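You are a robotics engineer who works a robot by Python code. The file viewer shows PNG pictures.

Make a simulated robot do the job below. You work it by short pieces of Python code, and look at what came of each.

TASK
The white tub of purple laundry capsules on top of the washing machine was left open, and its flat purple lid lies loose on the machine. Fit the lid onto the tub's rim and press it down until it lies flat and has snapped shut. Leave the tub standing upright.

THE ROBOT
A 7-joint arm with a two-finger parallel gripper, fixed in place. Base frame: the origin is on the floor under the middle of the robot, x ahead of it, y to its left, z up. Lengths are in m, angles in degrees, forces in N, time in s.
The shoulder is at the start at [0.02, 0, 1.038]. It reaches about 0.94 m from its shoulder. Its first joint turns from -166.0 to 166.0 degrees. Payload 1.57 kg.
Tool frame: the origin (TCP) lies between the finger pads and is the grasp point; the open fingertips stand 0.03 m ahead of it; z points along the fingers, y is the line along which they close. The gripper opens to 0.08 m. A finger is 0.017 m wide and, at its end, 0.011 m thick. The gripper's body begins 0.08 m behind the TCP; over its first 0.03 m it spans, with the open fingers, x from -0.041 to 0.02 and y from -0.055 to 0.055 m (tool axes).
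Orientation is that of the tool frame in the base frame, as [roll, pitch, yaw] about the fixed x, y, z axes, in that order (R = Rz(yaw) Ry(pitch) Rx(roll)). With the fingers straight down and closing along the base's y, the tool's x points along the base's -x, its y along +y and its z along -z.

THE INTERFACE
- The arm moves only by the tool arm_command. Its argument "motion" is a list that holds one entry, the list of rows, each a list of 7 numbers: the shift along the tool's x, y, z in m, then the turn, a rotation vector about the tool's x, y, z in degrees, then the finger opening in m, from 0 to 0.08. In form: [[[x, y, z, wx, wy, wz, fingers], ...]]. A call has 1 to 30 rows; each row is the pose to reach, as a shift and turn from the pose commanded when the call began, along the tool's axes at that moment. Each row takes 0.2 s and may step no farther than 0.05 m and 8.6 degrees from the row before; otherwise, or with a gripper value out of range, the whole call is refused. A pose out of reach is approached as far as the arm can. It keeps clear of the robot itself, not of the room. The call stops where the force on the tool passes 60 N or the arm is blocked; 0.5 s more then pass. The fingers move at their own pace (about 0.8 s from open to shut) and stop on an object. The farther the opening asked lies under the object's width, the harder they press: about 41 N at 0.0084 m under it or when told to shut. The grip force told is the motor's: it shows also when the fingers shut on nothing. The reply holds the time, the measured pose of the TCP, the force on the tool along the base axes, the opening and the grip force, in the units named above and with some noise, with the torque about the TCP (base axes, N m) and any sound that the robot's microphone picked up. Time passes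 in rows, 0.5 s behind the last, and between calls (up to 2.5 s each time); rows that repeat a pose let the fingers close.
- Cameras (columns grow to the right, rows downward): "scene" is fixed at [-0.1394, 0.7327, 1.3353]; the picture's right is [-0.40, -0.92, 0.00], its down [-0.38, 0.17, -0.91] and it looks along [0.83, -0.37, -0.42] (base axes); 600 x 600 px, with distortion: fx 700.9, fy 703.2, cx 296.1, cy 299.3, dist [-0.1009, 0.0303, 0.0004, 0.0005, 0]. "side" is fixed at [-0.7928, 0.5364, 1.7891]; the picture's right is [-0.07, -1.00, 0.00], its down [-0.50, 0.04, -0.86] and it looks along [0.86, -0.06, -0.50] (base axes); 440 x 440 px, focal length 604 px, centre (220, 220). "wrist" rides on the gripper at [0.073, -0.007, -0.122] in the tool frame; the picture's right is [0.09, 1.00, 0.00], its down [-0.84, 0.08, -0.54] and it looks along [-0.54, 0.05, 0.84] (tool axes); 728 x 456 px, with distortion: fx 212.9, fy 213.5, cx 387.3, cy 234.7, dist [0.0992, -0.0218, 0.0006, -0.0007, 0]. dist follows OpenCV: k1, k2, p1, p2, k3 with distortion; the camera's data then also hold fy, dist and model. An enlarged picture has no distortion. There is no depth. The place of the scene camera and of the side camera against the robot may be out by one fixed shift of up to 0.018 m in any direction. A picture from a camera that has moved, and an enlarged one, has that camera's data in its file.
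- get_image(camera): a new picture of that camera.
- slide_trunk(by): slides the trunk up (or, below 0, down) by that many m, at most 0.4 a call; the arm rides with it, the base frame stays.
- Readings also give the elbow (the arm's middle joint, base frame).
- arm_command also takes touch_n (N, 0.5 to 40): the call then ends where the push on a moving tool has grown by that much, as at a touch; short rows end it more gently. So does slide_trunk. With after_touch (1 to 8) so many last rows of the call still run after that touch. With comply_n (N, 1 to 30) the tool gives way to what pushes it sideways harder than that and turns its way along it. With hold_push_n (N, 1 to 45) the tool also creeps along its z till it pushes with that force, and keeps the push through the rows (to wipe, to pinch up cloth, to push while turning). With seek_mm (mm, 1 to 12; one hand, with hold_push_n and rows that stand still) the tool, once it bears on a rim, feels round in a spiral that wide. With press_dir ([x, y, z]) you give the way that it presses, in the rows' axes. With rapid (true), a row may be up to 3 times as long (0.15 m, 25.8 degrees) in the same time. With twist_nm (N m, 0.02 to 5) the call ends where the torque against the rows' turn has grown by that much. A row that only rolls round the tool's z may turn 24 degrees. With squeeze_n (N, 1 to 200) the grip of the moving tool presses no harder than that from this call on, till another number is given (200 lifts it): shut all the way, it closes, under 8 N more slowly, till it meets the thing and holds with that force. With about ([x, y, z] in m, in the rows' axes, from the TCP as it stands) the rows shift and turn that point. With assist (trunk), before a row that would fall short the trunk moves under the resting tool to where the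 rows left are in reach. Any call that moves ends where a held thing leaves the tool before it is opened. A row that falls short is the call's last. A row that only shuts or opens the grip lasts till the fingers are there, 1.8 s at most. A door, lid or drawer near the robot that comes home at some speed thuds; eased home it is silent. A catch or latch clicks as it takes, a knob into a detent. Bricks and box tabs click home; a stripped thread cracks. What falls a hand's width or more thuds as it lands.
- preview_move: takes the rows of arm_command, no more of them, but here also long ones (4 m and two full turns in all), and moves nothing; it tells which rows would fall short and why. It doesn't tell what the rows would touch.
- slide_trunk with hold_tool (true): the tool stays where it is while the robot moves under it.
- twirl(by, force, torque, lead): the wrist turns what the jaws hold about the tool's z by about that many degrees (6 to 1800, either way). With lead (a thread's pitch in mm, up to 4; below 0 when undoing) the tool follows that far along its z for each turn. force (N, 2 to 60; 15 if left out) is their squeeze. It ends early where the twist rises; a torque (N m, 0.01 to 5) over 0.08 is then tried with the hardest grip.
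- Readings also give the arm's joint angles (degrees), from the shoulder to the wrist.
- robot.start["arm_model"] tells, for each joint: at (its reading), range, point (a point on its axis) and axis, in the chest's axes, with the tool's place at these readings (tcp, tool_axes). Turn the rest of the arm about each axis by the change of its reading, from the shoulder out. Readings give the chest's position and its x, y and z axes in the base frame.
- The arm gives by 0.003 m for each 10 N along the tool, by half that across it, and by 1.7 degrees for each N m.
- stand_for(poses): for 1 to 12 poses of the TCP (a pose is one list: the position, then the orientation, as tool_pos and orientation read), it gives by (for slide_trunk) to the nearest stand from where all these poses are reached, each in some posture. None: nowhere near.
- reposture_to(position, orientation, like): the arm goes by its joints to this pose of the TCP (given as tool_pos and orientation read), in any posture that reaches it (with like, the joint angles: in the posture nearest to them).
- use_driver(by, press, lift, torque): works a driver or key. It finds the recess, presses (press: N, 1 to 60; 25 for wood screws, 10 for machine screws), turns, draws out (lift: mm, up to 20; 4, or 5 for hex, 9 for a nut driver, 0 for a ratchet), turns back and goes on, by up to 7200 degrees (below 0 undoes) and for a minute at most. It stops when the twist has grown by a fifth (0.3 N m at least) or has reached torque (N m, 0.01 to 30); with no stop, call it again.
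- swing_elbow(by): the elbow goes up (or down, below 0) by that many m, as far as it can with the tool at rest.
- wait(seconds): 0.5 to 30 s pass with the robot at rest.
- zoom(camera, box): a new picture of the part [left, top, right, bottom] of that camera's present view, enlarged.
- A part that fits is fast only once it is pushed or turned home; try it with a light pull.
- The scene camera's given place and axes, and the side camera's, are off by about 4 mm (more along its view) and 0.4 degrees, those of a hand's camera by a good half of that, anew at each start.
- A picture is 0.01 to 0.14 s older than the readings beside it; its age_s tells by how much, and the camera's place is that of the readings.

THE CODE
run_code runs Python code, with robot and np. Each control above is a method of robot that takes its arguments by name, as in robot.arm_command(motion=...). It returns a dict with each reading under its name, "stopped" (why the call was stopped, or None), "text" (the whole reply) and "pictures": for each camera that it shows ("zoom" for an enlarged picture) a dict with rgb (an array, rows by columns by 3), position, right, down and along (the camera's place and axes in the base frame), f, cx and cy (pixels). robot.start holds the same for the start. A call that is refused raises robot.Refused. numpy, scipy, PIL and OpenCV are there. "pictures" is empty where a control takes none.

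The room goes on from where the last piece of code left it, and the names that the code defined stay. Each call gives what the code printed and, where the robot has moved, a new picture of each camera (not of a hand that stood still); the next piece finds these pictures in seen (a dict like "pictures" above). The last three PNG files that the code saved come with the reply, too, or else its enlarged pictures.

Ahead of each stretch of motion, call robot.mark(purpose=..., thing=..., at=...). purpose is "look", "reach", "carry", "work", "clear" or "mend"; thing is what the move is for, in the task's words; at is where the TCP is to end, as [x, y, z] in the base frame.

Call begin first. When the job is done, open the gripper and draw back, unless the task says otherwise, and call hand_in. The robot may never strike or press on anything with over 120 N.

Request:
begin()

```text
The code runs in /workdir/runs/start0.
time: 0.0
tool_pos: [0.4278, 0.2331, 1.1203]
orientation: [-180.0, 0.0, 180.0]
force: [-0.4, 0.2, 0.2]
moment: [-0.01, 0.0, 0.0]
width: 0.0804
grasp_force: 0.1
joint angles: [-25.6, 13.5, 5.1, 88.0, -1.2, 78.6, 30.8]
elbow: [0.1263, 0.0544, 1.3798]
trunk travel left (down, up): [-0.053, 0.062]
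chest position: [-0.0003, 0.0001, 1.0372]
chest axes: [[1.0, 0.0, 0.0], [0.0, 1.0, 0.0], [0.0, 0.0, 1.0]]
at 0 s; pictures: scene, wrist, side
```

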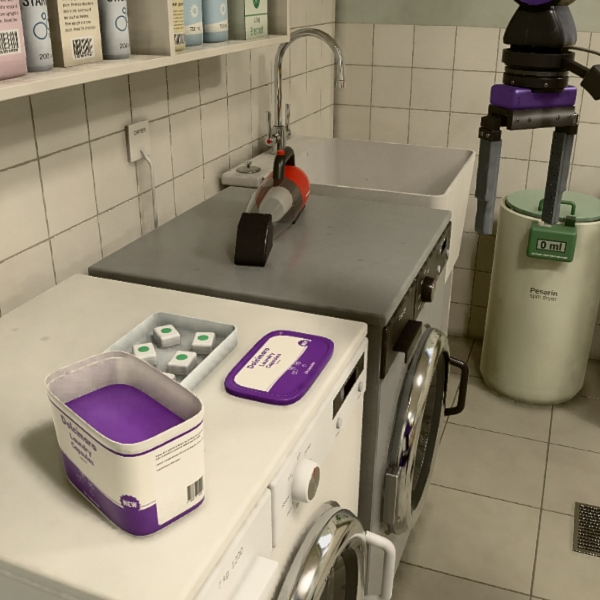

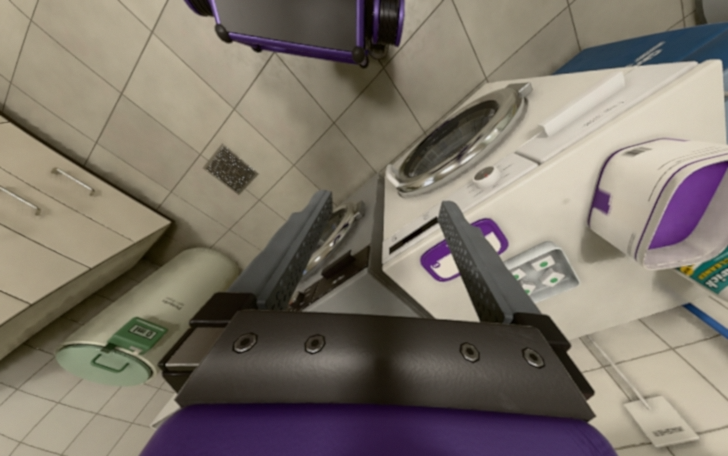

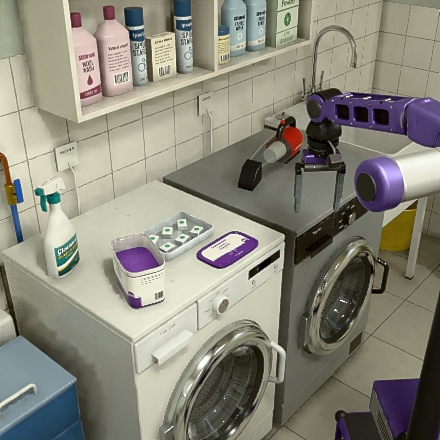

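```python
print(robot.start.keys())
print(robot.start['arm_model'])
for k,p in robot.start['pictures'].items():
    print(k,{a:b for a,b in p.items() if a!='rgb'})
from PIL import Image
Z={}
def zoom(cam,box,name):
    r=robot.zoom(camera=cam,box=box)
    p=r['pictures']['zoom']
    Z[name]=p
    Image.fromarray(p['rgb']).save(name+'.png')
    print(name,p['rgb'].shape,{a:b for a,b in p.items() if a!='rgb'})
    return p
zoom('scene',[210,300,350,440],'lid_scene')
zoom('scene',[25,335,235,545],'tub_scene')
zoom('side',[185,205,275,295],'lid_side')
```

```text
dict_keys(['stopped', 'text', 'time', 'tool_pos', 'orientation', 'force', 'moment', 'width', 'grasp_force', 'joint angles', 'elbow', 'trunk travel left (down, up)', 'chest position', 'chest axes', 'pictures', 'arm_model'])
{'at': [-25.64, 13.52, 5.06, 87.96, -1.2, 78.56, 30.79], 'range': [[-164.0, 164.0], [-84.0, 118.0], [-147.0, 147.0], [2.0, 147.0], [-164.0, 164.0], [-115.0, 115.0], [-172.0, 172.0]], 'point': [[0.02, 0.0, -0.15], [0.02, 0.0, 0.0], [0.0428, 0.0109, 0.105], [0.126, 0.0544, 0.3416], [0.2268, 0.1136, 0.3547], [0.4272, 0.233, 0.3075], [0.4272, 0.233, 0.2375]], 'axis': [[0.0, 0.0, -1.0], [-0.4327, 0.9016, 0.0], [0.2108, 0.1012, 0.9723], [-0.5083, 0.861, 0.0206], [0.842, 0.5018, -0.1982], [-0.5119, 0.859, 0.0001], [0.0, 0.0001, -1.0]], 'slides': [False, False, False, False, False, False, False], 'tcp': [0.4272, 0.233, 0.0825], 'tool_axes': [[-1.0, -0.0001, 0.0], [-0.0001, 1.0, 0.0001], [0.0, 0.0001, -1.0]]}
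scene {'position': array([-0.1394,  0.7327,  1.3353]), 'right': array([-0.4028, -0.9153,  0.    ]), 'down': array([-0.3822,  0.1682, -0.9087]), 'along': array([ 0.8317, -0.366 , -0.4176]), 'f': 700.9, 'cx': 296.1, 'cy': 299.3, 'fy': 703.2, 'dist': array([-0.1009,  0.0303,  0.0004,  0.0005,  0.    ]), 'model': 'radial', 'age_s': 0.022}
wrist {'position': array([0.3539, 0.2261, 1.2424]), 'right': array([-9.490e-02,  9.955e-01,  3.000e-04]), 'down': array([0.8366, 0.0795, 0.542 ]), 'along': array([ 0.5395,  0.0517, -0.8404]), 'f': 212.9, 'cx': 387.3, 'cy': 234.7, 'fy': 213.5, 'dist': array([ 0.0992, -0.0218,  0.0006, -0.0007,  0.    ]), 'model': 'radial', 'age_s': 0.039}
side {'position': array([-0.7928,  0.5364,  1.7891]), 'right': array([-0.0695, -0.9976,  0.    ]), 'down': array([-0.5018,  0.035 , -0.8643]), 'along': array([ 0.8622, -0.0601, -0.503 ]), 'f': 604.4, 'cx': 220.0, 'cy': 220.0, 'age_s': 0.023}
lid_scene (600, 600, 3) {'position': array([-0.1394,  0.7327,  1.3353]), 'right': array([-0.4028, -0.9153,  0.    ]), 'down': array([-0.3822,  0.1682, -0.9087]), 'along': array([ 0.8317, -0.366 , -0.4176]), 'f': 2989.5, 'cx': 369.2, 'cy': -2.3, 'age_s': 0.022}
tub_scene (600, 600, 3) {'position': array([-0.1394,  0.7327,  1.3353]), 'right': array([-0.4028, -0.9153,  0.    ]), 'down': array([-0.3822,  0.1682, -0.9087]), 'along': array([ 0.8317, -0.366 , -0.4176]), 'f': 1934.0, 'cx': 768.6, 'cy': -96.2, 'age_s': 0.022}
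lid_side (440, 440, 3) {'position': array([-0.7928,  0.5364,  1.7891]), 'right': array([-0.0695, -0.9976,  0.    ]), 'down': array([-0.5018,  0.035 , -0.8643]), 'along': array([ 0.8622, -0.0601, -0.503 ]), 'f': 2955.1, 'cx': 171.1, 'cy': 73.3, 'age_s': 0.023}
at 0 s; pictures: lid_scene.png, tub_scene.png, lid_side.png
```

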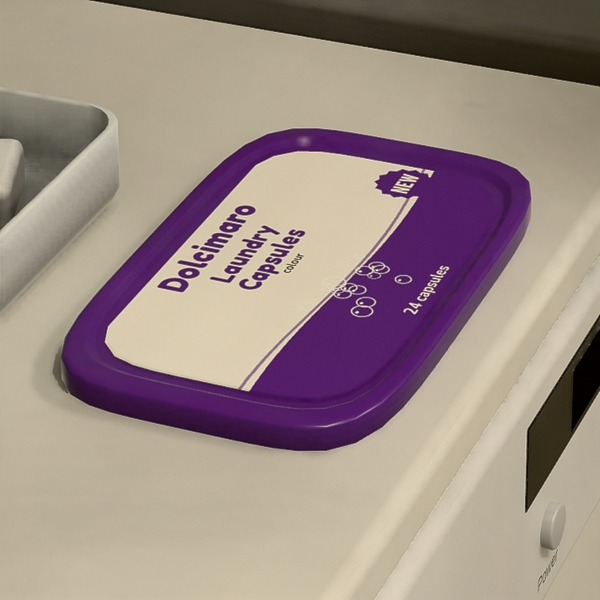

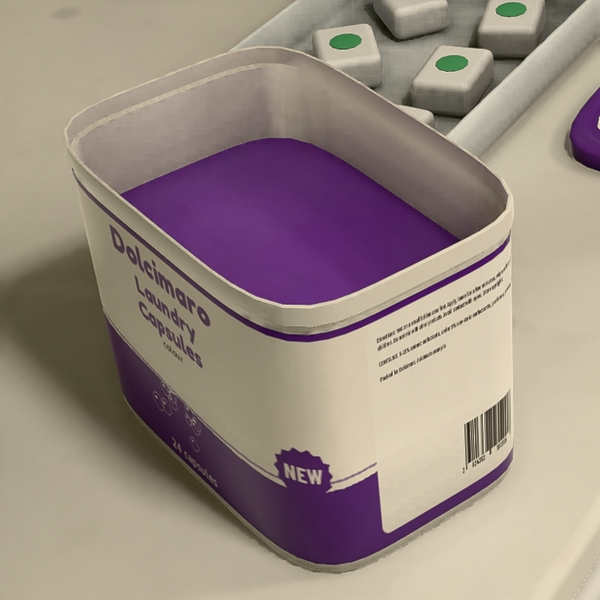

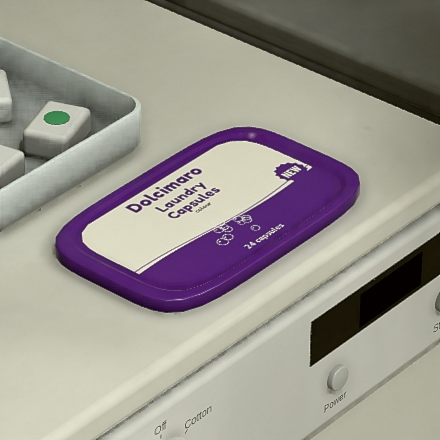

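```python
zoom('side',[95,222,185,312],'tub_side')
zoom('wrist',[400,190,540,330],'lid_wrist')
zoom('wrist',[570,120,728,278],'tub_wrist')
```

```text
tub_side (440, 440, 3) {'position': array([-0.7928,  0.5364,  1.7891]), 'right': array([-0.0695, -0.9976,  0.    ]), 'down': array([-0.5018,  0.035 , -0.8643]), 'along': array([ 0.8622, -0.0601, -0.503 ]), 'f': 2955.1, 'cx': 611.1, 'cy': -9.8, 'age_s': 0.023}
lid_wrist (453, 728, 3) {'position': array([0.3539, 0.2261, 1.2424]), 'right': array([-9.490e-02,  9.955e-01,  3.000e-04]), 'down': array([0.8366, 0.0795, 0.542 ]), 'along': array([ 0.5395,  0.0517, -0.8404]), 'f': 701.4, 'cx': 102.0, 'cy': 146.1, 'age_s': 0.039}
tub_wrist (453, 728, 3) {'position': array([0.3539, 0.2261, 1.2424]), 'right': array([-9.490e-02,  9.955e-01,  3.000e-04]), 'down': array([0.8366, 0.0795, 0.542 ]), 'along': array([ 0.5395,  0.0517, -0.8404]), 'f': 653.4, 'cx': -369.7, 'cy': 328.3, 'age_s': 0.039}
at 0 s; pictures: tub_side.png, lid_wrist.png, tub_wrist.png
```

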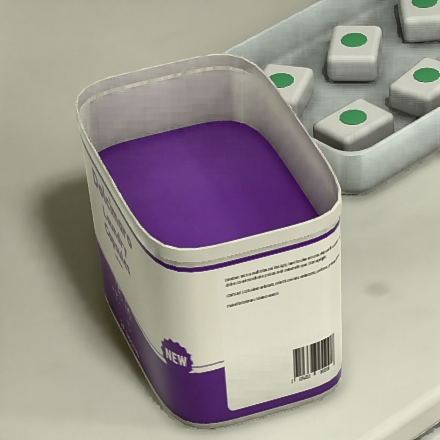

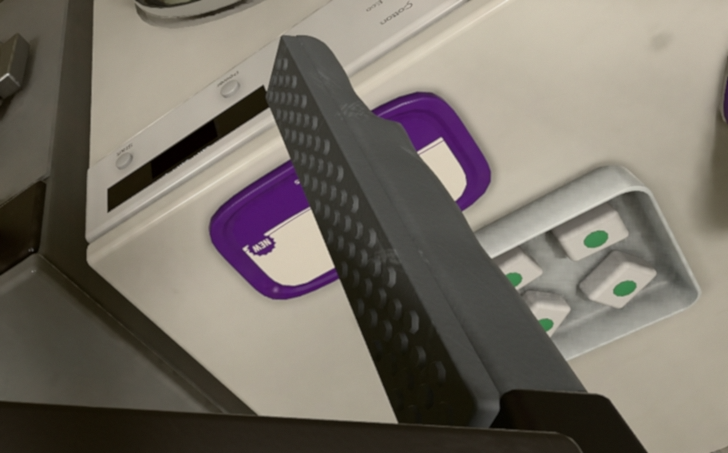

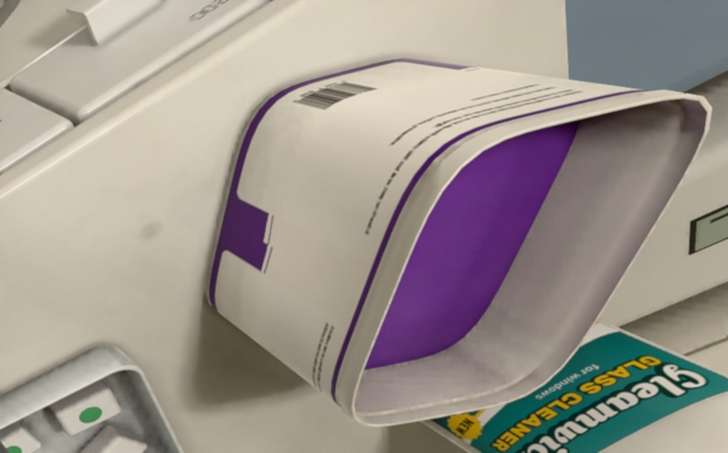

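```python
import cv2
def ray(p,u,v):
    fy=p.get('fy',p['f'])
    x=(u-p['cx'])/p['f'];y=(v-p['cy'])/fy
    if p.get('dist') is not None:
        K=np.array([[p['f'],0,p['cx']],[0,fy,p['cy']],[0,0,1]])
        q=cv2.undistortPointsIter(np.array([[[u,v]]],float),K,np.array(p['dist']),None,None,(3,100,1e-9))[0,0]
        x,y=q
    d=np.array(p['along'])+x*np.array(p['right'])+y*np.array(p['down'])
    return np.array(p['position'],float),d/np.linalg.norm(d)
def proj(p,P):
    P=np.atleast_2d(P)-p['position']
    x=P@p['right']/(P@p['along']);y=P@p['down']/(P@p['along'])
    if p.get('dist') is not None:
        k1,k2,p1,p2,k3=p['dist'];r2=x*x+y*y;s=1+k1*r2+k2*r2**2+k3*r2**3
        x,y=x*s+2*p1*x*y+p2*(r2+2*x*x),y*s+p1*(r2+2*y*y)+2*p2*x*y
    return np.c_[p['f']*x+p['cx'],p.get('fy',p['f'])*y+p['cy']]
def tri(*obs):
    A=np.zeros((3,3));b=np.zeros(3);R=[]
    for p,u,v in obs:
        o,d=ray(p,u,v);M=np.eye(3)-np.outer(d,d);A+=M;b+=M@o;R.append((o,M))
    X=np.linalg.solve(A,b)
    return X.round(4),[round(float(np.linalg.norm(M@(X-o))),4) for o,M in R]
def onz(p,u,v,z):
    o,d=ray(p,u,v);return o+d*(z-o[2])/d[2]
print('NEW',tri((Z['lid_scene'],404,184),(Z['lid_side'],291,172),(Z['lid_wrist'],262,246)))
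print('NEW',tri((Z['lid_scene'],404,184),(Z['lid_wrist'],262,246)))
print('NEW',tri((Z['lid_scene'],404,184),(Z['lid_side'],291,172)))
print('power',tri((Z['lid_scene'],555,526),(Z['lid_side'],338,379),(Z['lid_wrist'],229,88)))
print('power',tri((Z['lid_scene'],555,526),(Z['lid_side'],338,379)))
print('barcode',tri((Z['tub_scene'],487,433),(Z['tub_side'],314,355),(Z['tub_wrist'],337,96)))
print('barcode',tri((Z['tub_scene'],487,433),(Z['tub_side'],314,355)))
print('disp',tri((Z['lid_scene'],528,431),(Z['lid_side'],311,322)))
```

```text
NEW (array([0.6659, 0.3665, 0.8654]), [0.0048, 0.0035, 0.0031])
NEW (array([0.6665, 0.3678, 0.8631]), [0.0035, 0.0035])
NEW (array([0.6749, 0.3627, 0.8585]), [0.0035, 0.0035])
power (array([0.5946, 0.3442, 0.767 ]), [0.0046, 0.0031, 0.0035])
power (array([0.5963, 0.3421, 0.7642]), [0.0035, 0.0035])
barcode (array([0.4006, 0.6045, 0.8841]), [0.0052, 0.0036, 0.0027])
barcode (array([0.4026, 0.6035, 0.8811]), [0.0042, 0.0042])
disp (array([0.5824, 0.3605, 0.8149]), [0.0039, 0.0039])
at 0 s; pictures: none, as the robot has not moved
```

```python
def ortho(p,z,x0,x1,y0,y1,res=0.0005,grid=0.02):
    xs=np.arange(x0,x1,res);ys=np.arange(y1,y0,-res)
    X,Y=np.meshgrid(xs,ys)
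    uv=proj(p,np.c_[X.ravel(),Y.ravel(),np.full(X.size,z)]).astype(np.float32)
    im=cv2.remap(p['rgb'],uv[:,0].reshape(X.shape),uv[:,1].reshape(X.shape),cv2.INTER_LINEAR)
    im=im.copy()
    if grid:
        ov=im.copy()
        for x in np.arange(np.ceil(x0/grid)*grid,x1,grid):
            c=int(round((x-x0)/res));cv2.line(ov,(c,0),(c,im.shape[0]),(0,255,255),1)
        for y in np.arange(np.ceil(y0/grid)*grid,y1,grid):
            c=int(round((y1-y)/res));cv2.line(ov,(0,c),(im.shape[1],c),(0,255,255),1)
        im=cv2.addWeighted(im,.75,ov,.25,0)
        for x in np.arange(np.ceil(x0/grid)*grid,x1,grid):
            c=int(round((x-x0)/res));cv2.putText(im,'%.2f'%x,(c,10),0,0.33,(255,0,0),1)
        for y in np.arange(np.ceil(y0/grid)*grid,y1,grid):
            c=int(round((y1-y)/res));cv2.putText(im,'%.2f'%y,(0,c),0,0.33,(255,0,0),1)
    return im
def save(im,n): Image.fromarray(im).save(n+'.png')
S=robot.start['pictures']
save(ortho(S['scene'],0.85,0.2,0.95,0.2,0.95,0.001,0.05),'o1')
save(ortho(S['side'],0.85,0.2,0.95,0.2,0.95,0.001,0.05),'o2')
save(ortho(S['wrist'],0.85,0.2,0.95,0.2,0.95,0.001,0.05),'o3')
```

```text
at 0 s; pictures: o1.png, o2.png, o3.png
```

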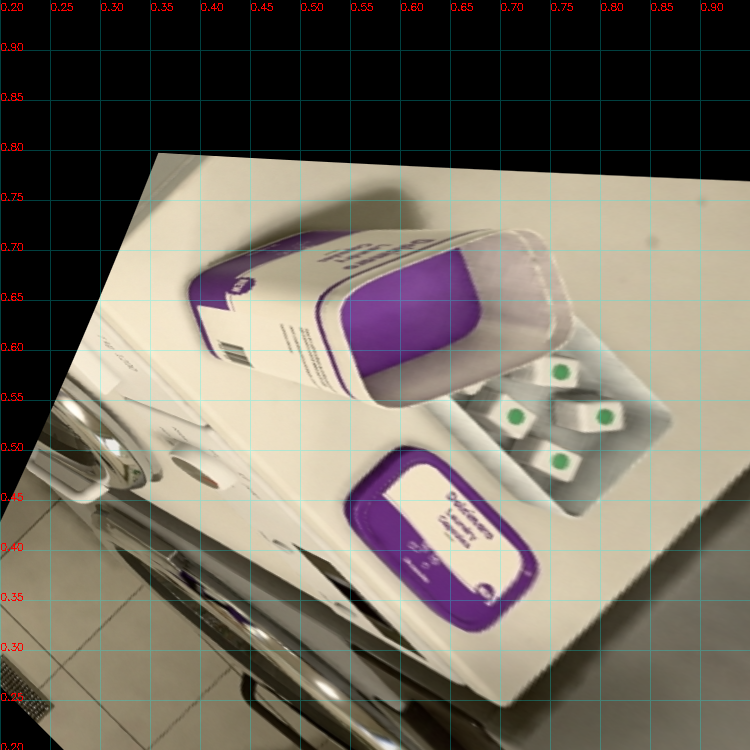

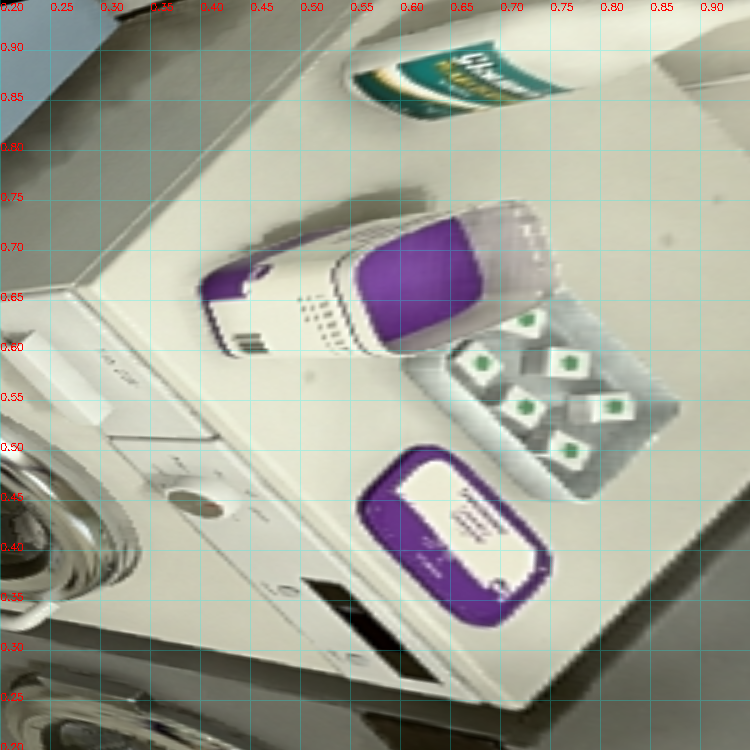

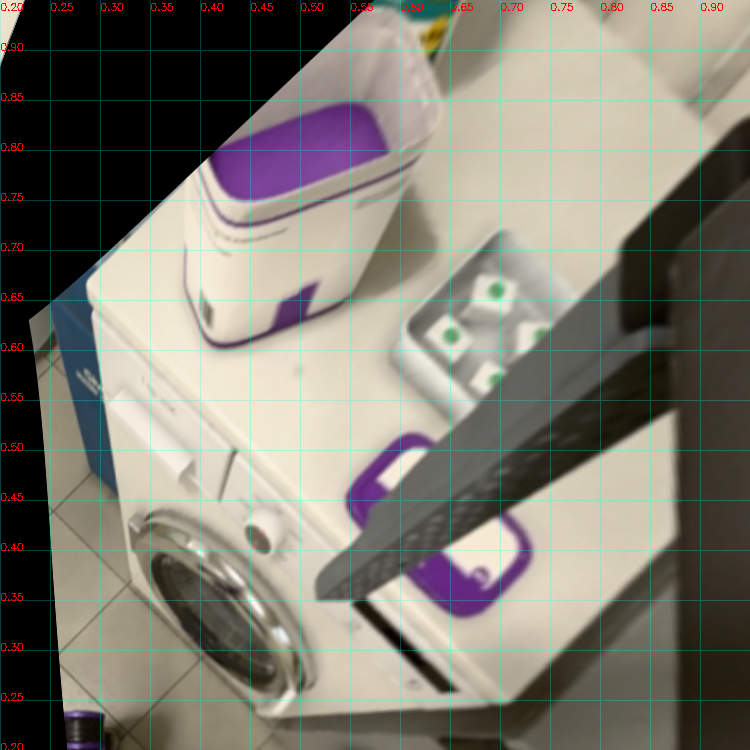

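```python
zoom('scene',[455,100,600,245],'grip_scene')
zoom('side',[280,140,360,220],'grip_side')
zoom('scene',[250,300,450,520],'edge_scene')
```

```text
grip_scene (600, 600, 3) {'position': array([-0.1394,  0.7327,  1.3353]), 'right': array([-0.4028, -0.9153,  0.    ]), 'down': array([-0.3822,  0.1682, -0.9087]), 'along': array([ 0.8317, -0.366 , -0.4176]), 'f': 2763.4, 'cx': -629.9, 'cy': 809.3, 'age_s': 0.022}
grip_side (440, 440, 3) {'position': array([-0.7928,  0.5364,  1.7891]), 'right': array([-0.0695, -0.9976,  0.    ]), 'down': array([-0.5018,  0.035 , -0.8643]), 'along': array([ 0.8622, -0.0601, -0.503 ]), 'f': 3324.4, 'cx': -330.0, 'cy': 440.0, 'age_s': 0.023}
edge_scene (600, 600, 3) {'position': array([-0.1394,  0.7327,  1.3353]), 'right': array([-0.4028, -0.9153,  0.    ]), 'down': array([-0.3822,  0.1682, -0.9087]), 'along': array([ 0.8317, -0.366 , -0.4176]), 'f': 1891.0, 'cx': 152.3, 'cy': -1.9, 'age_s': 0.022}
at 0 s; pictures: grip_scene.png, grip_side.png, edge_scene.png
```

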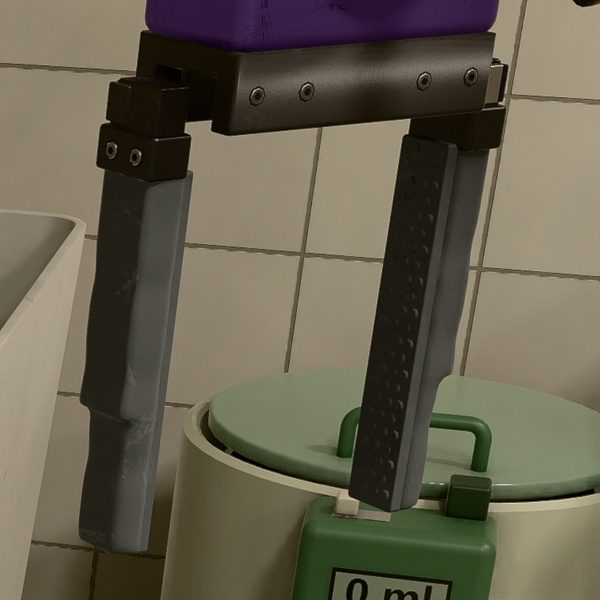

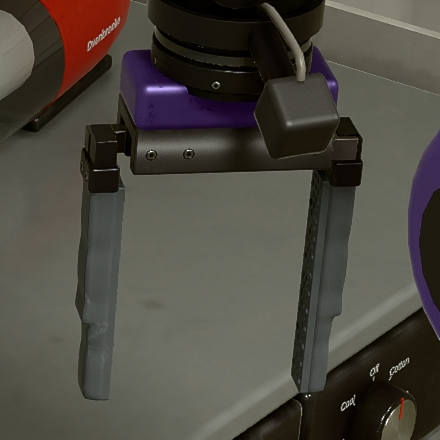

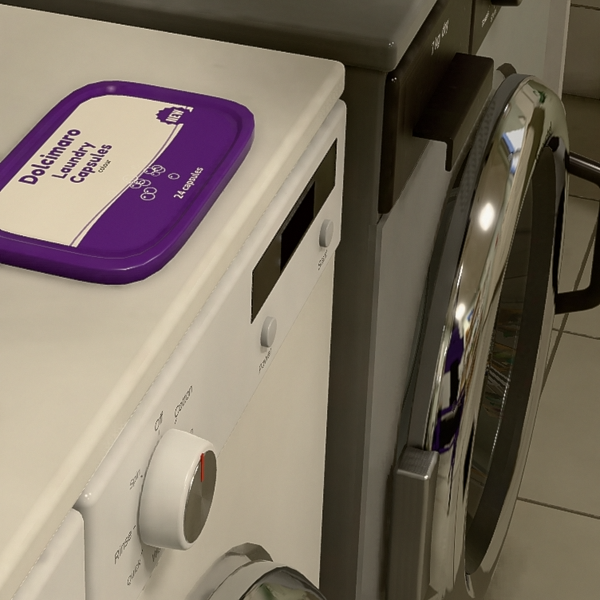

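```python
from scipy.spatial.transform import Rotation as Rot
from scipy.optimize import least_squares
def Rof(o): return Rot.from_euler('xyz',o,degrees=True).as_matrix()
def finger_pts(pos,ori,w):
    R=Rof(ori);out=[]
    for s in (1,-1):
        out.append(np.array([[x,s*y,0.03] for x,y in [(-.0085,w/2),(.0085,w/2),(.0085,w/2+.011),(-.0085,w/2+.011)]])@R.T+pos)
    return out
def draw(p,polys,col=(255,0,0),im=None,sc=1,closed=True):
    if im is None:
        im=cv2.resize(p['rgb'],None,fx=sc,fy=sc,interpolation=cv2.INTER_CUBIC)
    for P in polys:
        uv=(proj(p,P)+0.5)*sc-0.5
        cv2.polylines(im,[np.round(uv*16).astype(np.int32)],closed,col,1,cv2.LINE_AA,4)
    return im
st=robot.start
F=finger_pts(np.array(st['tool_pos']),st['orientation'],0.08)
save(draw(Z['grip_scene'],F,sc=2),'o1');save(draw(Z['grip_side'],F,sc=2),'o2');save(draw(S['wrist'],F,sc=2),'o3')
for n in ['grip_scene','grip_side']:
    print([proj(Z[n],f).round(1).tolist() for f in F])
```

```text
[[[66.3, 533.8], [105.4, 552.9], [71.4, 558.5], [32.7, 539.2]], [[300.0, 496.4], [341.9, 514.1], [373.0, 509.0], [330.8, 491.5]]]
[[[82.9, 388.7], [90.0, 408.3], [64.3, 409.2], [57.5, 389.6]], [[266.8, 382.4], [275.8, 401.8], [301.2, 400.9], [292.0, 381.5]]]
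at 0 s; pictures: o1.png, o2.png, o3.png
```

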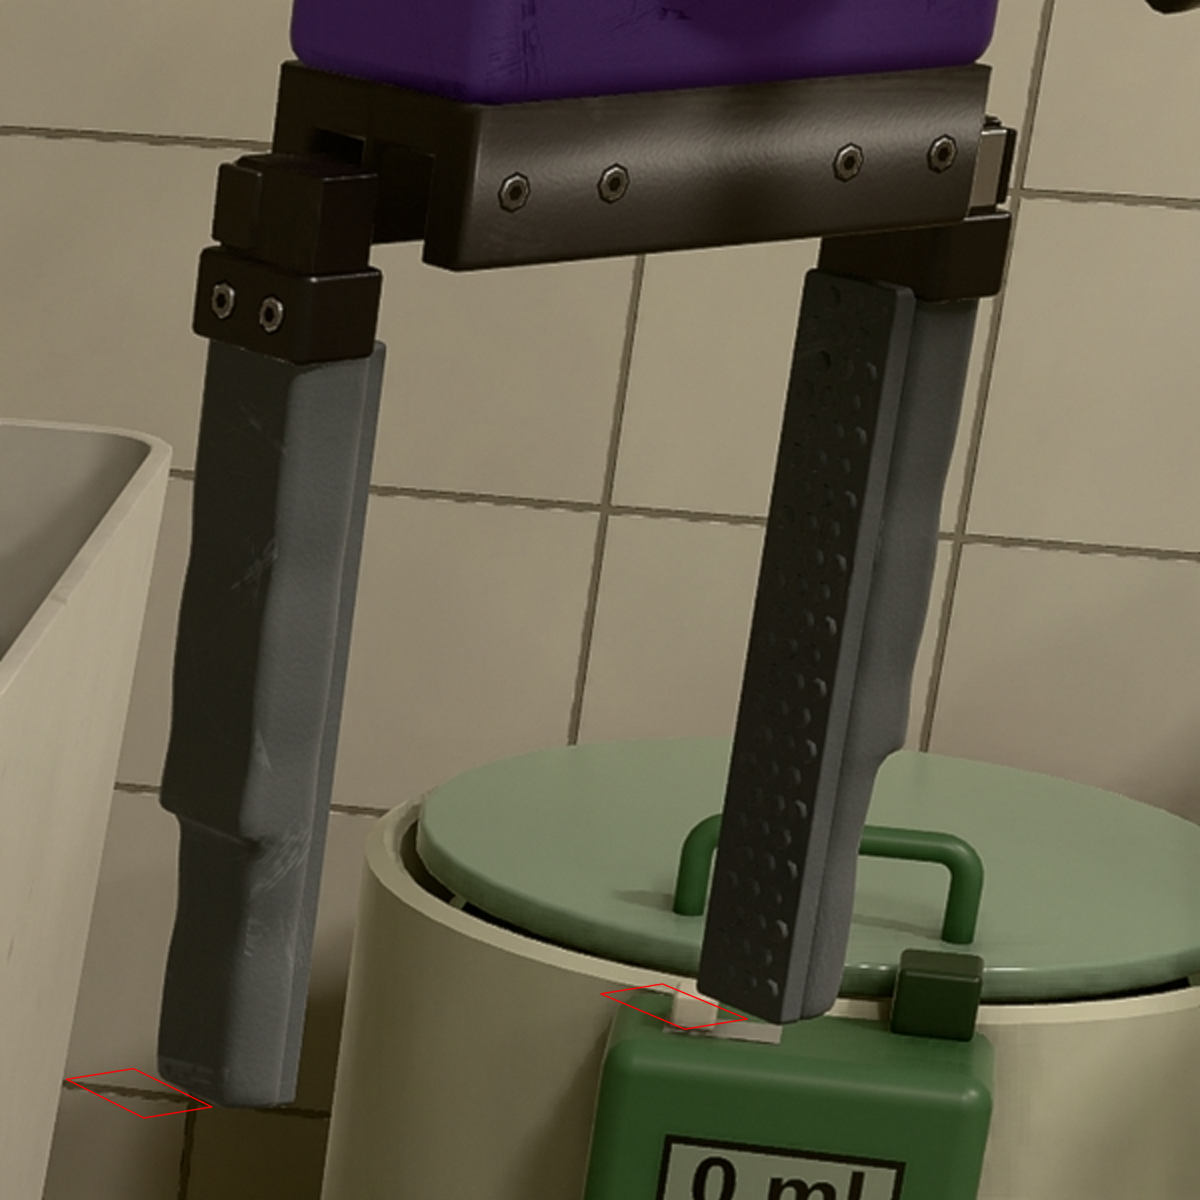

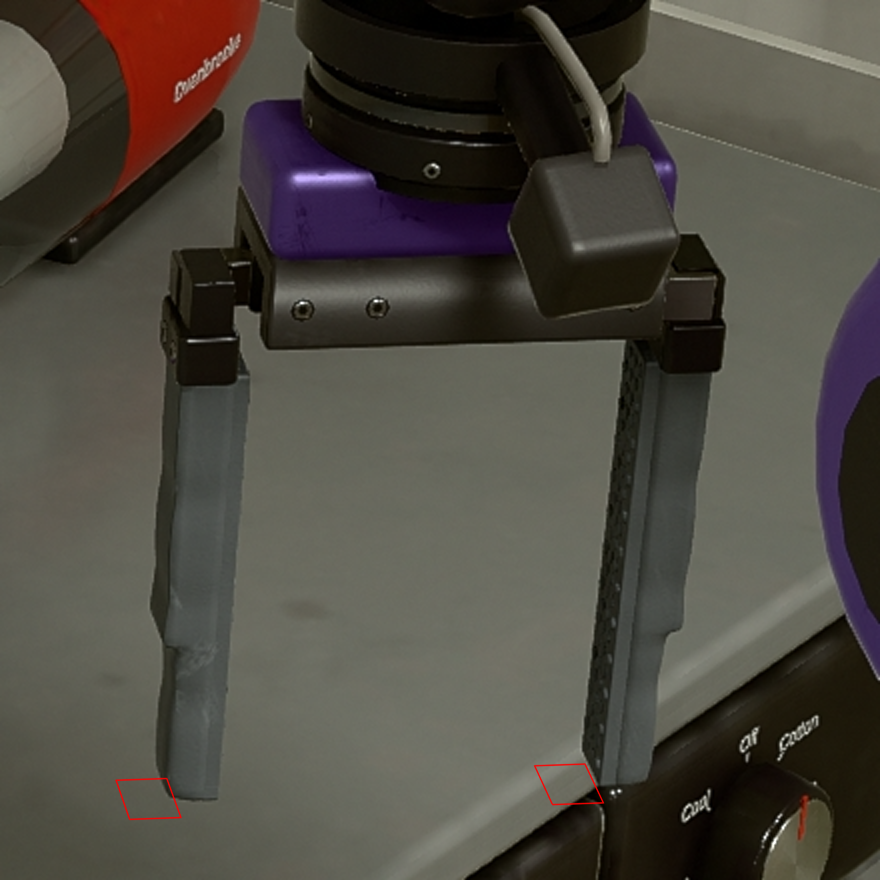

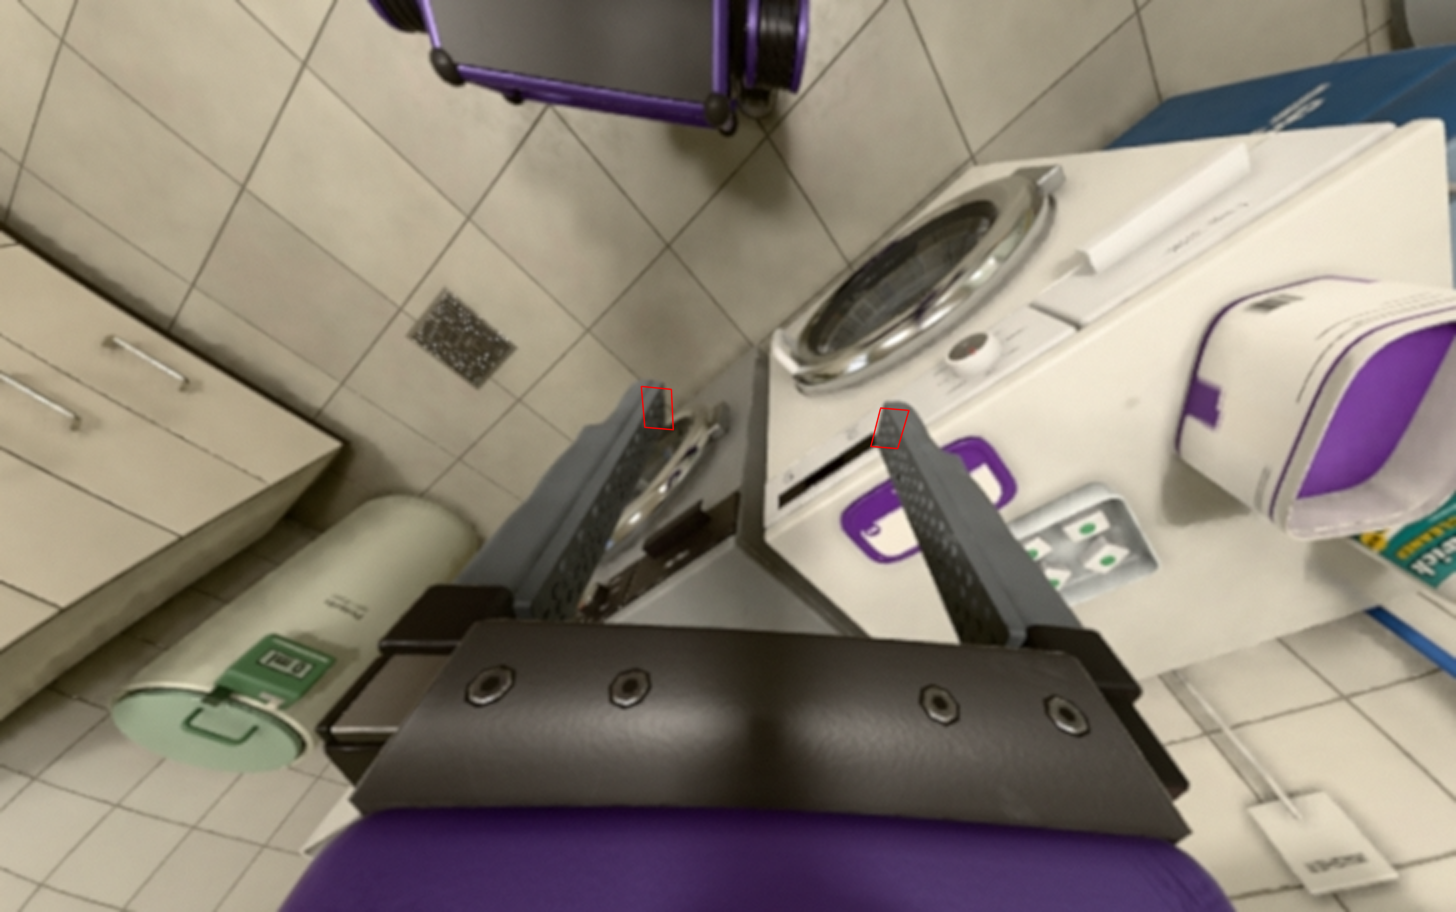

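```python
zoom('scene',[120,300,240,420],'tray_scene')
zoom('side',[140,200,220,280],'tray_side')
zoom('wrist',[490,225,600,305],'tray_wrist')
def blobs(p,f,amin=30):
    m=f(p['rgb'].astype(int)).astype(np.uint8)
    n,l,s,c=cv2.connectedComponentsWithStats(m)
    return [(c[i].round(1).tolist(),int(s[i,4])) for i in range(1,n) if s[i,4]>amin]
green=lambda a:(a[...,1]-a[...,0]>35)
for n in ['tray_scene','tray_side','tray_wrist']: print(n,blobs(Z[n],green))
```

```text
tray_scene (600, 600, 3) {'position': array([-0.1394,  0.7327,  1.3353]), 'right': array([-0.4028, -0.9153,  0.    ]), 'down': array([-0.3822,  0.1682, -0.9087]), 'along': array([ 0.8317, -0.366 , -0.4176]), 'f': 3458.1, 'cx': 877.1, 'cy': -1.4, 'age_s': 0.022}
tray_side (440, 440, 3) {'position': array([-0.7928,  0.5364,  1.7891]), 'right': array([-0.0695, -0.9976,  0.    ]), 'down': array([-0.5018,  0.035 , -0.8643]), 'along': array([ 0.8622, -0.0601, -0.503 ]), 'f': 3324.4, 'cx': 440.0, 'cy': 110.0, 'age_s': 0.023}
tray_wrist (453, 728, 3) {'position': array([0.3539, 0.2261, 1.2424]), 'right': array([-9.490e-02,  9.955e-01,  3.000e-04]), 'down': array([0.8366, 0.0795, 0.542 ]), 'along': array([ 0.5395,  0.0517, -0.8404]), 'f': 1244.7, 'cx': -509.9, 'cy': 55.5, 'age_s': 0.039}
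tray_scene [([233.8, 152.3], 1022), ([416.5, 187.3], 1088), ([120.2, 244.6], 1198), ([310.5, 283.4], 1271)]
tray_side [([229.7, 121.7], 320), ([311.0, 159.5], 346), ([150.5, 165.3], 343), ([232.1, 204.8], 374), ([69.6, 210.4], 313), ([149.4, 252.3], 397)]
tray_wrist [([366.2, 220.6], 951), ([222.1, 290.5], 445), ([417.4, 308.0], 811), ([278.4, 371.2], 375)]
at 0 s; pictures: tray_scene.png, tray_side.png, tray_wrist.png
```

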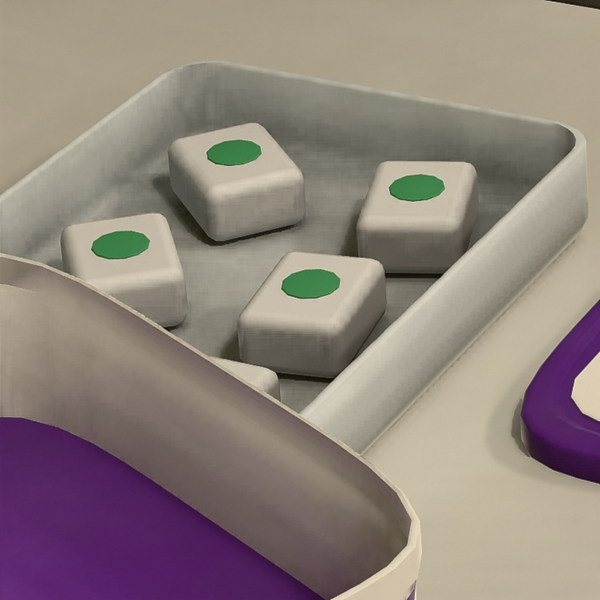

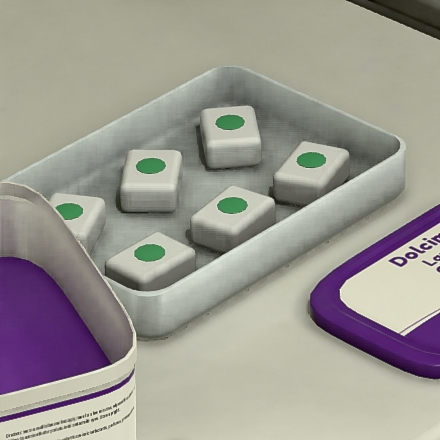

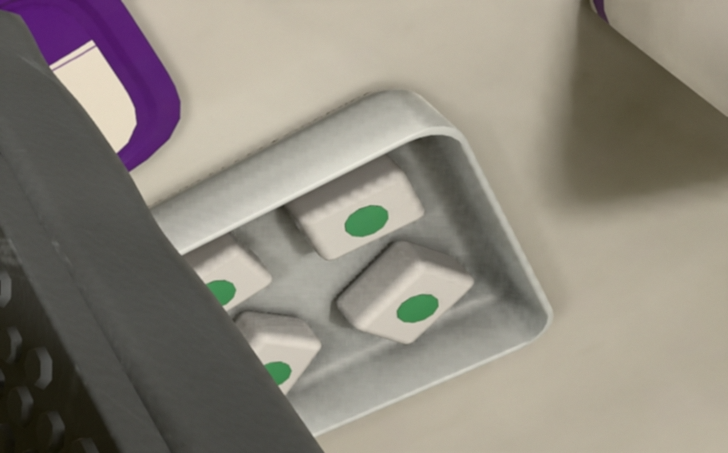

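```python
zoom('scene',[255,340,395,520],'panel_scene')
zoom('side',[195,235,290,330],'panel_side')
zoom('wrist',[380,150,550,270],'panel_wrist')
```

```text
panel_scene (600, 600, 3) {'position': array([-0.1394,  0.7327,  1.3353]), 'right': array([-0.4028, -0.9153,  0.    ]), 'down': array([-0.3822,  0.1682, -0.9087]), 'along': array([ 0.8317, -0.366 , -0.4176]), 'f': 2311.8, 'cx': 203.5, 'cy': -133.9, 'age_s': 0.022}
panel_side (440, 440, 3) {'position': array([-0.7928,  0.5364,  1.7891]), 'right': array([-0.0695, -0.9976,  0.    ]), 'down': array([-0.5018,  0.035 , -0.8643]), 'along': array([ 0.8622, -0.0601, -0.503 ]), 'f': 2799.5, 'cx': 115.8, 'cy': -69.5, 'age_s': 0.023}
panel_wrist (453, 728, 3) {'position': array([0.3539, 0.2261, 1.2424]), 'right': array([-9.490e-02,  9.955e-01,  3.000e-04]), 'down': array([0.8366, 0.0795, 0.542 ]), 'along': array([ 0.5395,  0.0517, -0.8404]), 'f': 814.9, 'cx': 80.2, 'cy': 318.9, 'age_s': 0.039}
at 0 s; pictures: panel_scene.png, panel_side.png, panel_wrist.png
```

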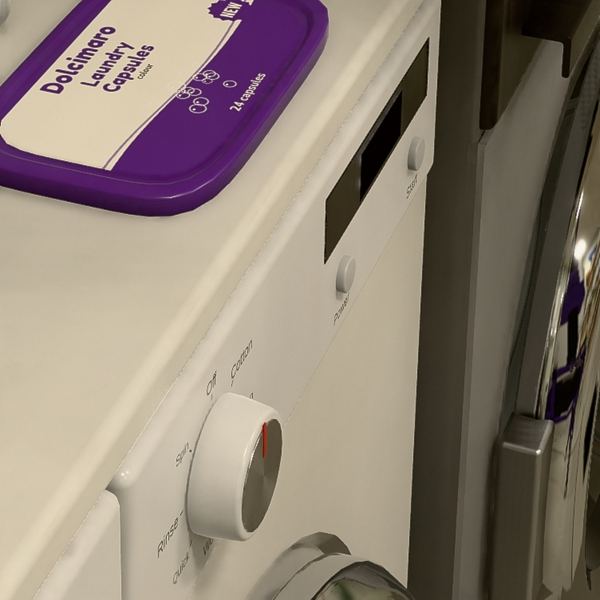

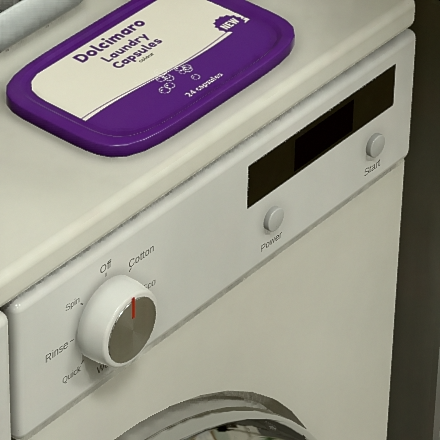

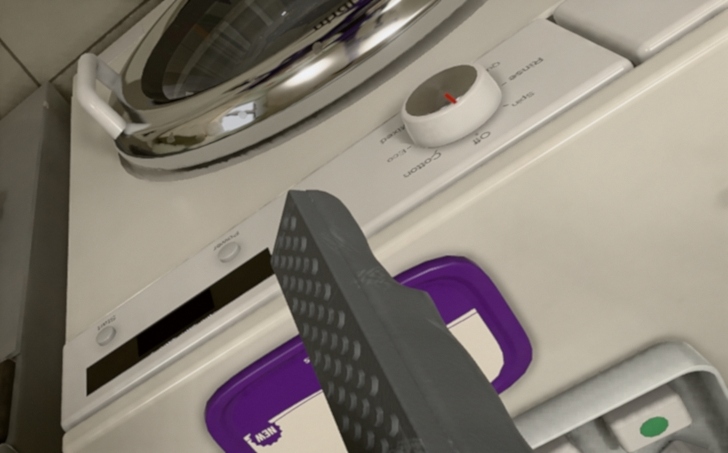

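```python
def camname(p):
    q=np.array(p['position'])
    if np.allclose(q,S['scene']['position'],atol=1e-3): return 'scene'
    if np.allclose(q,S['side']['position'],atol=1e-3): return 'side'
    return 'wrist'
CI={'scene':0,'side':1,'wrist':2}
def corr(p,c=None):
    c=CAL if c is None else c
    n=camname(p);i=CI[n];d=c[3+6*i:9+6*i]
    A=np.c_[p['right'],p['down'],p['along']]
    q=dict(p);q['position']=np.array(p['position'])+A@d[:3]+(c[:3] if i<2 else 0)
    B=A@Rot.from_rotvec(d[3:]).as_matrix()
    q['right'],q['down'],q['along']=B.T
    return q
OBS={ 
 'g1':[('tray_scene',233.8,152.3),('tray_side',229.7,121.7)],
 'g2':[('tray_scene',416.5,187.3),('tray_side',311,159.5)],
 'g3':[('tray_scene',120.2,244.6),('tray_side',150.5,165.3)],
 'g4':[('tray_scene',310.5,283.4),('tray_side',232.1,204.8)],
 'g5':[('tray_wrist',366.2,220.6),('tray_side',149.4,252.3)],
 'g6':[('tray_wrist',417.4,308),('tray_side',68.3,211)],
 'new':[('lid_scene',404,184),('lid_side',291,172),('lid_wrist',262,246)],
 'red':[('panel_scene',264.5,440),('panel_side',133.5,307.5),('panel_wrist',450,98)],
 'd_tr':[('panel_scene',429,37),('panel_side',395,64.5),('panel_wrist',86.5,396)],
 'd_br':[('panel_scene',426.5,96),('panel_side',392.5,105),('panel_wrist',86.5,368.5)],
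 'd_bl':[('panel_scene',324.5,264),('panel_side',247.5,210),('panel_wrist',267,247.5)],
 'd_tl':[('panel_scene',326,201),('panel_side',248,167)],
 'off':[('panel_scene',211.5,382),('panel_side',105.5,265),('panel_wrist',481.5,138)],
 'bar':[('tub_scene',487,433),('tub_side',314,355),('tub_wrist',337,96)],
 'sc1':[('grip_scene',256.5,95.5),('grip_side',151,154.5),('w0',245,342)],
 'sc2':[('grip_scene',306.5,91.5),('grip_side',188.5,153.5),('w0',314.5,344)],
 'sc3':[('grip_scene',424,80.5),('w0',469.5,352)],
 'sc4':[('grip_scene',471,76.5),('w0',533,357.5)],
}
Z['w0']=S['wrist']
# known points: pad face corners at the tip
KN=[(F[0][1],'grip_scene',147,552),(F[1][0],'grip_scene',348,496),(F[1][1],'grip_scene',390,513),
    (F[0][1],'grip_side',109,400),(F[1][0],'grip_side',291,375),(F[1][1],'grip_side',299,393),
    (F[0][1],'w0',442,201.5),(F[1][1],'w0',332,191)]
def BA():
    global CAL,PTS
    names=list(OBS)
    X0=np.concatenate([np.zeros(21)]+[tri(*[(Z[n],u,v) for n,u,v in OBS[k]])[0] for k in names])
    sig=np.r_[[.009]*3,[.003,.003,.005],[np.radians(.3)]*3,[.003,.003,.005],[np.radians(.3)]*3,[.0015,.0015,.003],[np.radians(.2)]*3]
    def res(x,show=False):
        c=x[:21];r=[c/sig];C={}
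        def cc(n):
            if n not in C: C[n]=corr(Z[n],c)
            return C[n]
        for i,k in enumerate(names):
            P=x[21+3*i:24+3*i]
            for n,u,v in OBS[k]:
                e=proj(cc(n),P)[0]-[u+.5,v+.5];r.append(e/1.2)
                if show and np.abs(e).max()>1.5: print(k,n,e.round(1))
        for P,n,u,v in KN:
            e=proj(cc(n),P)[0]-[u+.5,v+.5];r.append(e/3)
            if show: print('kn',n,e.round(1))
        zs=np.array([x[21+3*names.index(k)+2] for k in names if k[0]=='g' and len(k)==2]);r.append((zs-zs.mean())/0.0003)
        return np.concatenate(r)
    s=least_squares(res,X0,loss='soft_l1',x_scale=0.001);res(s.x,True)
    CAL=s.x[:21];PTS={k:s.x[21+3*i:24+3*i] for i,k in enumerate(names)}
    print('shift',CAL[:3].round(4))
    for i in range(3): print(CAL[3+6*i:6+6*i].round(4),np.degrees(CAL[6+6*i:9+6*i]).round(2))
    for k in PTS: print(k,PTS[k].round(4))
BA()
```

```text
g5 tray_side [0.1 9.7]
g6 tray_wrist [1.  4.8]
g6 tray_side [4.1 6.6]
new lid_side [-4.2 -0.2]
new lid_wrist [-2.  -1.3]
red panel_side [-2.1 -0.4]
red panel_wrist [-1.9 -2. ]
d_br panel_side [1.6 0.8]
d_bl panel_side [-1.9 -0.9]
off panel_side [-2.  -0.8]
bar tub_side [0.9 2.8]
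sc1 grip_scene [ 0.4 28. ]
sc1 grip_side [19.6 -0.6]
sc1 w0 [95.6 42.8]
sc2 grip_scene [ 0.5 16.4]
sc2 grip_side [ 1.5 -0.4]
sc2 w0 [ 1.5 44.6]
sc4 grip_scene [ -0.4 -15.7]
kn grip_scene [0.3 2.2]
kn grip_scene [ 0.8 -1.5]
kn grip_scene [2.3 0.7]
kn grip_side [-33.7   0.9]
kn grip_side [-37.5  -0.4]
kn grip_side [-36.8   1.3]
kn w0 [-13.    0.7]
kn w0 [-17.9   2.9]
shift [ 0.0132 -0.0112  0.0048]
[-0.0015 -0.001   0.0068] [-0.88 -0.63 -0.35]
[ 0.0016  0.0004 -0.004 ] [-0.55 -0.2   0.  ]
[ 0.0237 -0.0067  0.0149] [-1.8  -4.75  0.28]
g1 [0.8072 0.5371 0.8442]
g2 [0.764  0.4926 0.8443]
g3 [0.7643 0.5806 0.8442]
g4 [0.721  0.5361 0.8443]
g5 [0.6678 0.58   0.8443]
g6 [0.7138 0.6213 0.8442]
new [0.7032 0.3568 0.8371]
red [0.5015 0.4308 0.7736]
d_tr [0.7268 0.2421 0.7853]
d_br [0.7294 0.2407 0.7509]
d_bl [0.6129 0.3518 0.7581]
d_tl [0.6154 0.3507 0.7884]
off [0.5159 0.4461 0.7947]
bar [0.4331 0.597  0.8563]
sc1 [0.4446 0.2351 1.1925]
sc2 [0.4333 0.2297 1.1981]
sc3 [0.3683 0.2554 1.2184]
sc4 [0.3581 0.2525 1.224 ]
at 0 s; pictures: none, as the robot has not moved
```

```python
OBS['sc1'][2]=('w0',533,357.5);OBS['sc2'][2]=('w0',469.5,352);OBS['sc3'][1]=('w0',314.5,344);OBS['sc4'][1]=('w0',245,342)
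BA()
```

```text
bar tub_scene [-0.2 -2.3]
kn grip_scene [2.4 0.5]
kn grip_scene [-2.5 -0.9]
kn grip_scene [-1.5  0.1]
kn grip_side [ 2.6 -0.2]
kn grip_side [-1.7 -1. ]
kn grip_side [-0.6  0.6]
kn w0 [-2.  -0.9]
kn w0 [0.7 0. ]
shift [ 0.0061  0.0022 -0.0017]
[ 0.0004 -0.0013  0.0021] [-0.09 -0.42 -0.07]
[-0.0011  0.0011  0.0004] [-0.16 -0.19 -0.08]
[0.0005 0.001  0.0039] [-0.08 -0.01  0.02]
g1 [0.7656 0.5513 0.8716]
g2 [0.7233 0.5087 0.8716]
g3 [0.7233 0.5936 0.8716]
g4 [0.6809 0.551  0.8716]
g5 [0.6378 0.5933 0.8716]
g6 [0.6801 0.6357 0.8716]
new [0.6774 0.3726 0.8563]
red [0.4804 0.4461 0.7921]
d_tr [0.6944 0.2636 0.8102]
d_br [0.6945 0.2637 0.7787]
d_bl [0.5885 0.3688 0.7791]
d_tl [0.5877 0.3693 0.8109]
off [0.4948 0.461  0.8124]
bar [0.4058 0.6108 0.8792]
sc1 [0.4078 0.2673 1.21  ]
sc2 [0.4079 0.252  1.2099]
sc3 [0.4088 0.2144 1.2096]
sc4 [0.4092 0.1987 1.2093]
at 0 s; pictures: none, as the robot has not moved
```

```python
def rrect(a,b,r,n=8):
    P=[]
    for k,(sx,sy) in enumerate([(1,1),(-1,1),(-1,-1),(1,-1)]):
        for t in np.linspace(0,np.pi/2,n)+k*np.pi/2:
            P.append([sx*(a-r)+r*np.cos(t),sy*(b-r)+r*np.sin(t),0])
    return np.array(P)
def place(P,x,y,z,yaw): return P@Rot.from_euler('z',yaw,degrees=True).as_matrix().T+[x,y,z]
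def purple(p):
    a=p['rgb'].astype(int)
    return ((a[...,2]-a[...,1]>18)&(a[...,0]-a[...,1]>12)).astype(np.uint8)
def contour(p,seed=None):
    m=purple(p)
    cs,_=cv2.findContours(m,cv2.RETR_EXTERNAL,cv2.CHAIN_APPROX_NONE)
    c=max(cs,key=cv2.contourArea)
    return c[:,0].astype(float)
def pdist(poly,pts):
    A=poly;B=np.roll(poly,-1,0);d=B-A
    t=np.clip(((pts[:,None]-A)*d).sum(2)/((d*d).sum(1)+1e-12),0,1)
    e=pts[:,None]-(A+t[...,None]*d);D=np.linalg.norm(e,axis=2);i=D.argmin(1);k=np.arange(len(pts))
    s=np.sign(d[i,0]*e[k,i,1]-d[i,1]*e[k,i,0])
    return D[k,i]*s
from scipy.spatial import ConvexHull
def sil(p,P):
    uv=proj(p,P);return uv[ConvexHull(uv).vertices]
LC={n:contour(Z[n])[::6]+.5 for n in ['lid_scene','lid_side']}
m=purple(Z['lid_wrist']);cs,_=cv2.findContours(m,cv2.RETR_EXTERNAL,cv2.CHAIN_APPROX_NONE)
pts=np.vstack([c[:,0] for c in cs if cv2.contourArea(c)>1500 and c[:,0,0].max()<600]).astype(float)
h=pts[ConvexHull(pts).vertices];LC['lid_wrist']=pts[np.abs(pdist(h,pts))<1.2][::4]+.5
def lidmodel(x):
    cx,cy,z,yaw,a,b,r,h=x
    return np.vstack([place(rrect(a,b,r),cx,cy,z,yaw),place(rrect(a,b,r),cx,cy,z+h-.001,yaw),place(rrect(a-.001,b-.001,r-.001),cx,cy,z+h,yaw)])
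s=least_squares(lambda x:np.concatenate([pdist(sil(corr(Z[n]),lidmodel(x)),LC[n]) for n in LC]),[.635,.42,.85,-50,.088,.058,.03,.01],x_scale=[.001]*3+[.5]+[.001]*4,loss='soft_l1')
LID=s.x;print(LID.round(4),np.std(s.fun))
TR={'tub_scene':[(66,129),(84,107),(113,93),(180,69),(245,47),(274,46),(305,54),(380,99),(480,160),(503,181),(513,202),(504,218),(480,235),(400,270),(349,295),(316,306),(280,305),(247,294),(170,238),(85,175),(68,152)],
 'tub_side':[(77,100),(86,85),(106,75),(150,66),(206,54),(232,56),(251,64),(290,118),(333,178),(341,200),(332,217),(309,228),(250,240),(196,250),(170,248),(148,236),(110,172),(80,118)],
 'tub_wrist':[(353,408),(357,420),(383,426),(450,410),(520,393),(558,374),(590,340),(650,240),(707,140),(711,108),(686,97),(600,110),(520,128),(480,148),(443,186),(425,222),(390,300),(360,375)]}
s=least_squares(lambda x:np.concatenate([pdist(proj(corr(Z[n]),place(rrect(*x[4:7]),*x[:4])),np.array(TR[n])+.5) for n in TR]),[.47,.66,.97,20,.085,.055,.03],x_scale=[.001]*3+[.5]+[.001]*3,loss='soft_l1')
TUB=s.x;print(TUB.round(4),np.std(s.fun))
T=place(rrect(*TUB[4:7]),*TUB[:4])
save(draw(corr(Z['tub_scene']),[T],sc=2),'o1');save(draw(corr(Z['tub_wrist']),[T],sc=2),'o2')
save(draw(corr(Z['lid_scene']),np.split(lidmodel(LID),3),sc=2),'o3')
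```

```text
[ 6.38600e-01  4.23600e-01  8.50100e-01 -4.47123e+01  9.04000e-02
  5.44000e-02  3.22000e-02  7.70000e-03] 1.1925531929380286
[ 0.4699  0.6616  0.9654 21.3979  0.086   0.0507  0.0302] 2.8772483958004864
at 0 s; pictures: o1.png, o2.png, o3.png
```

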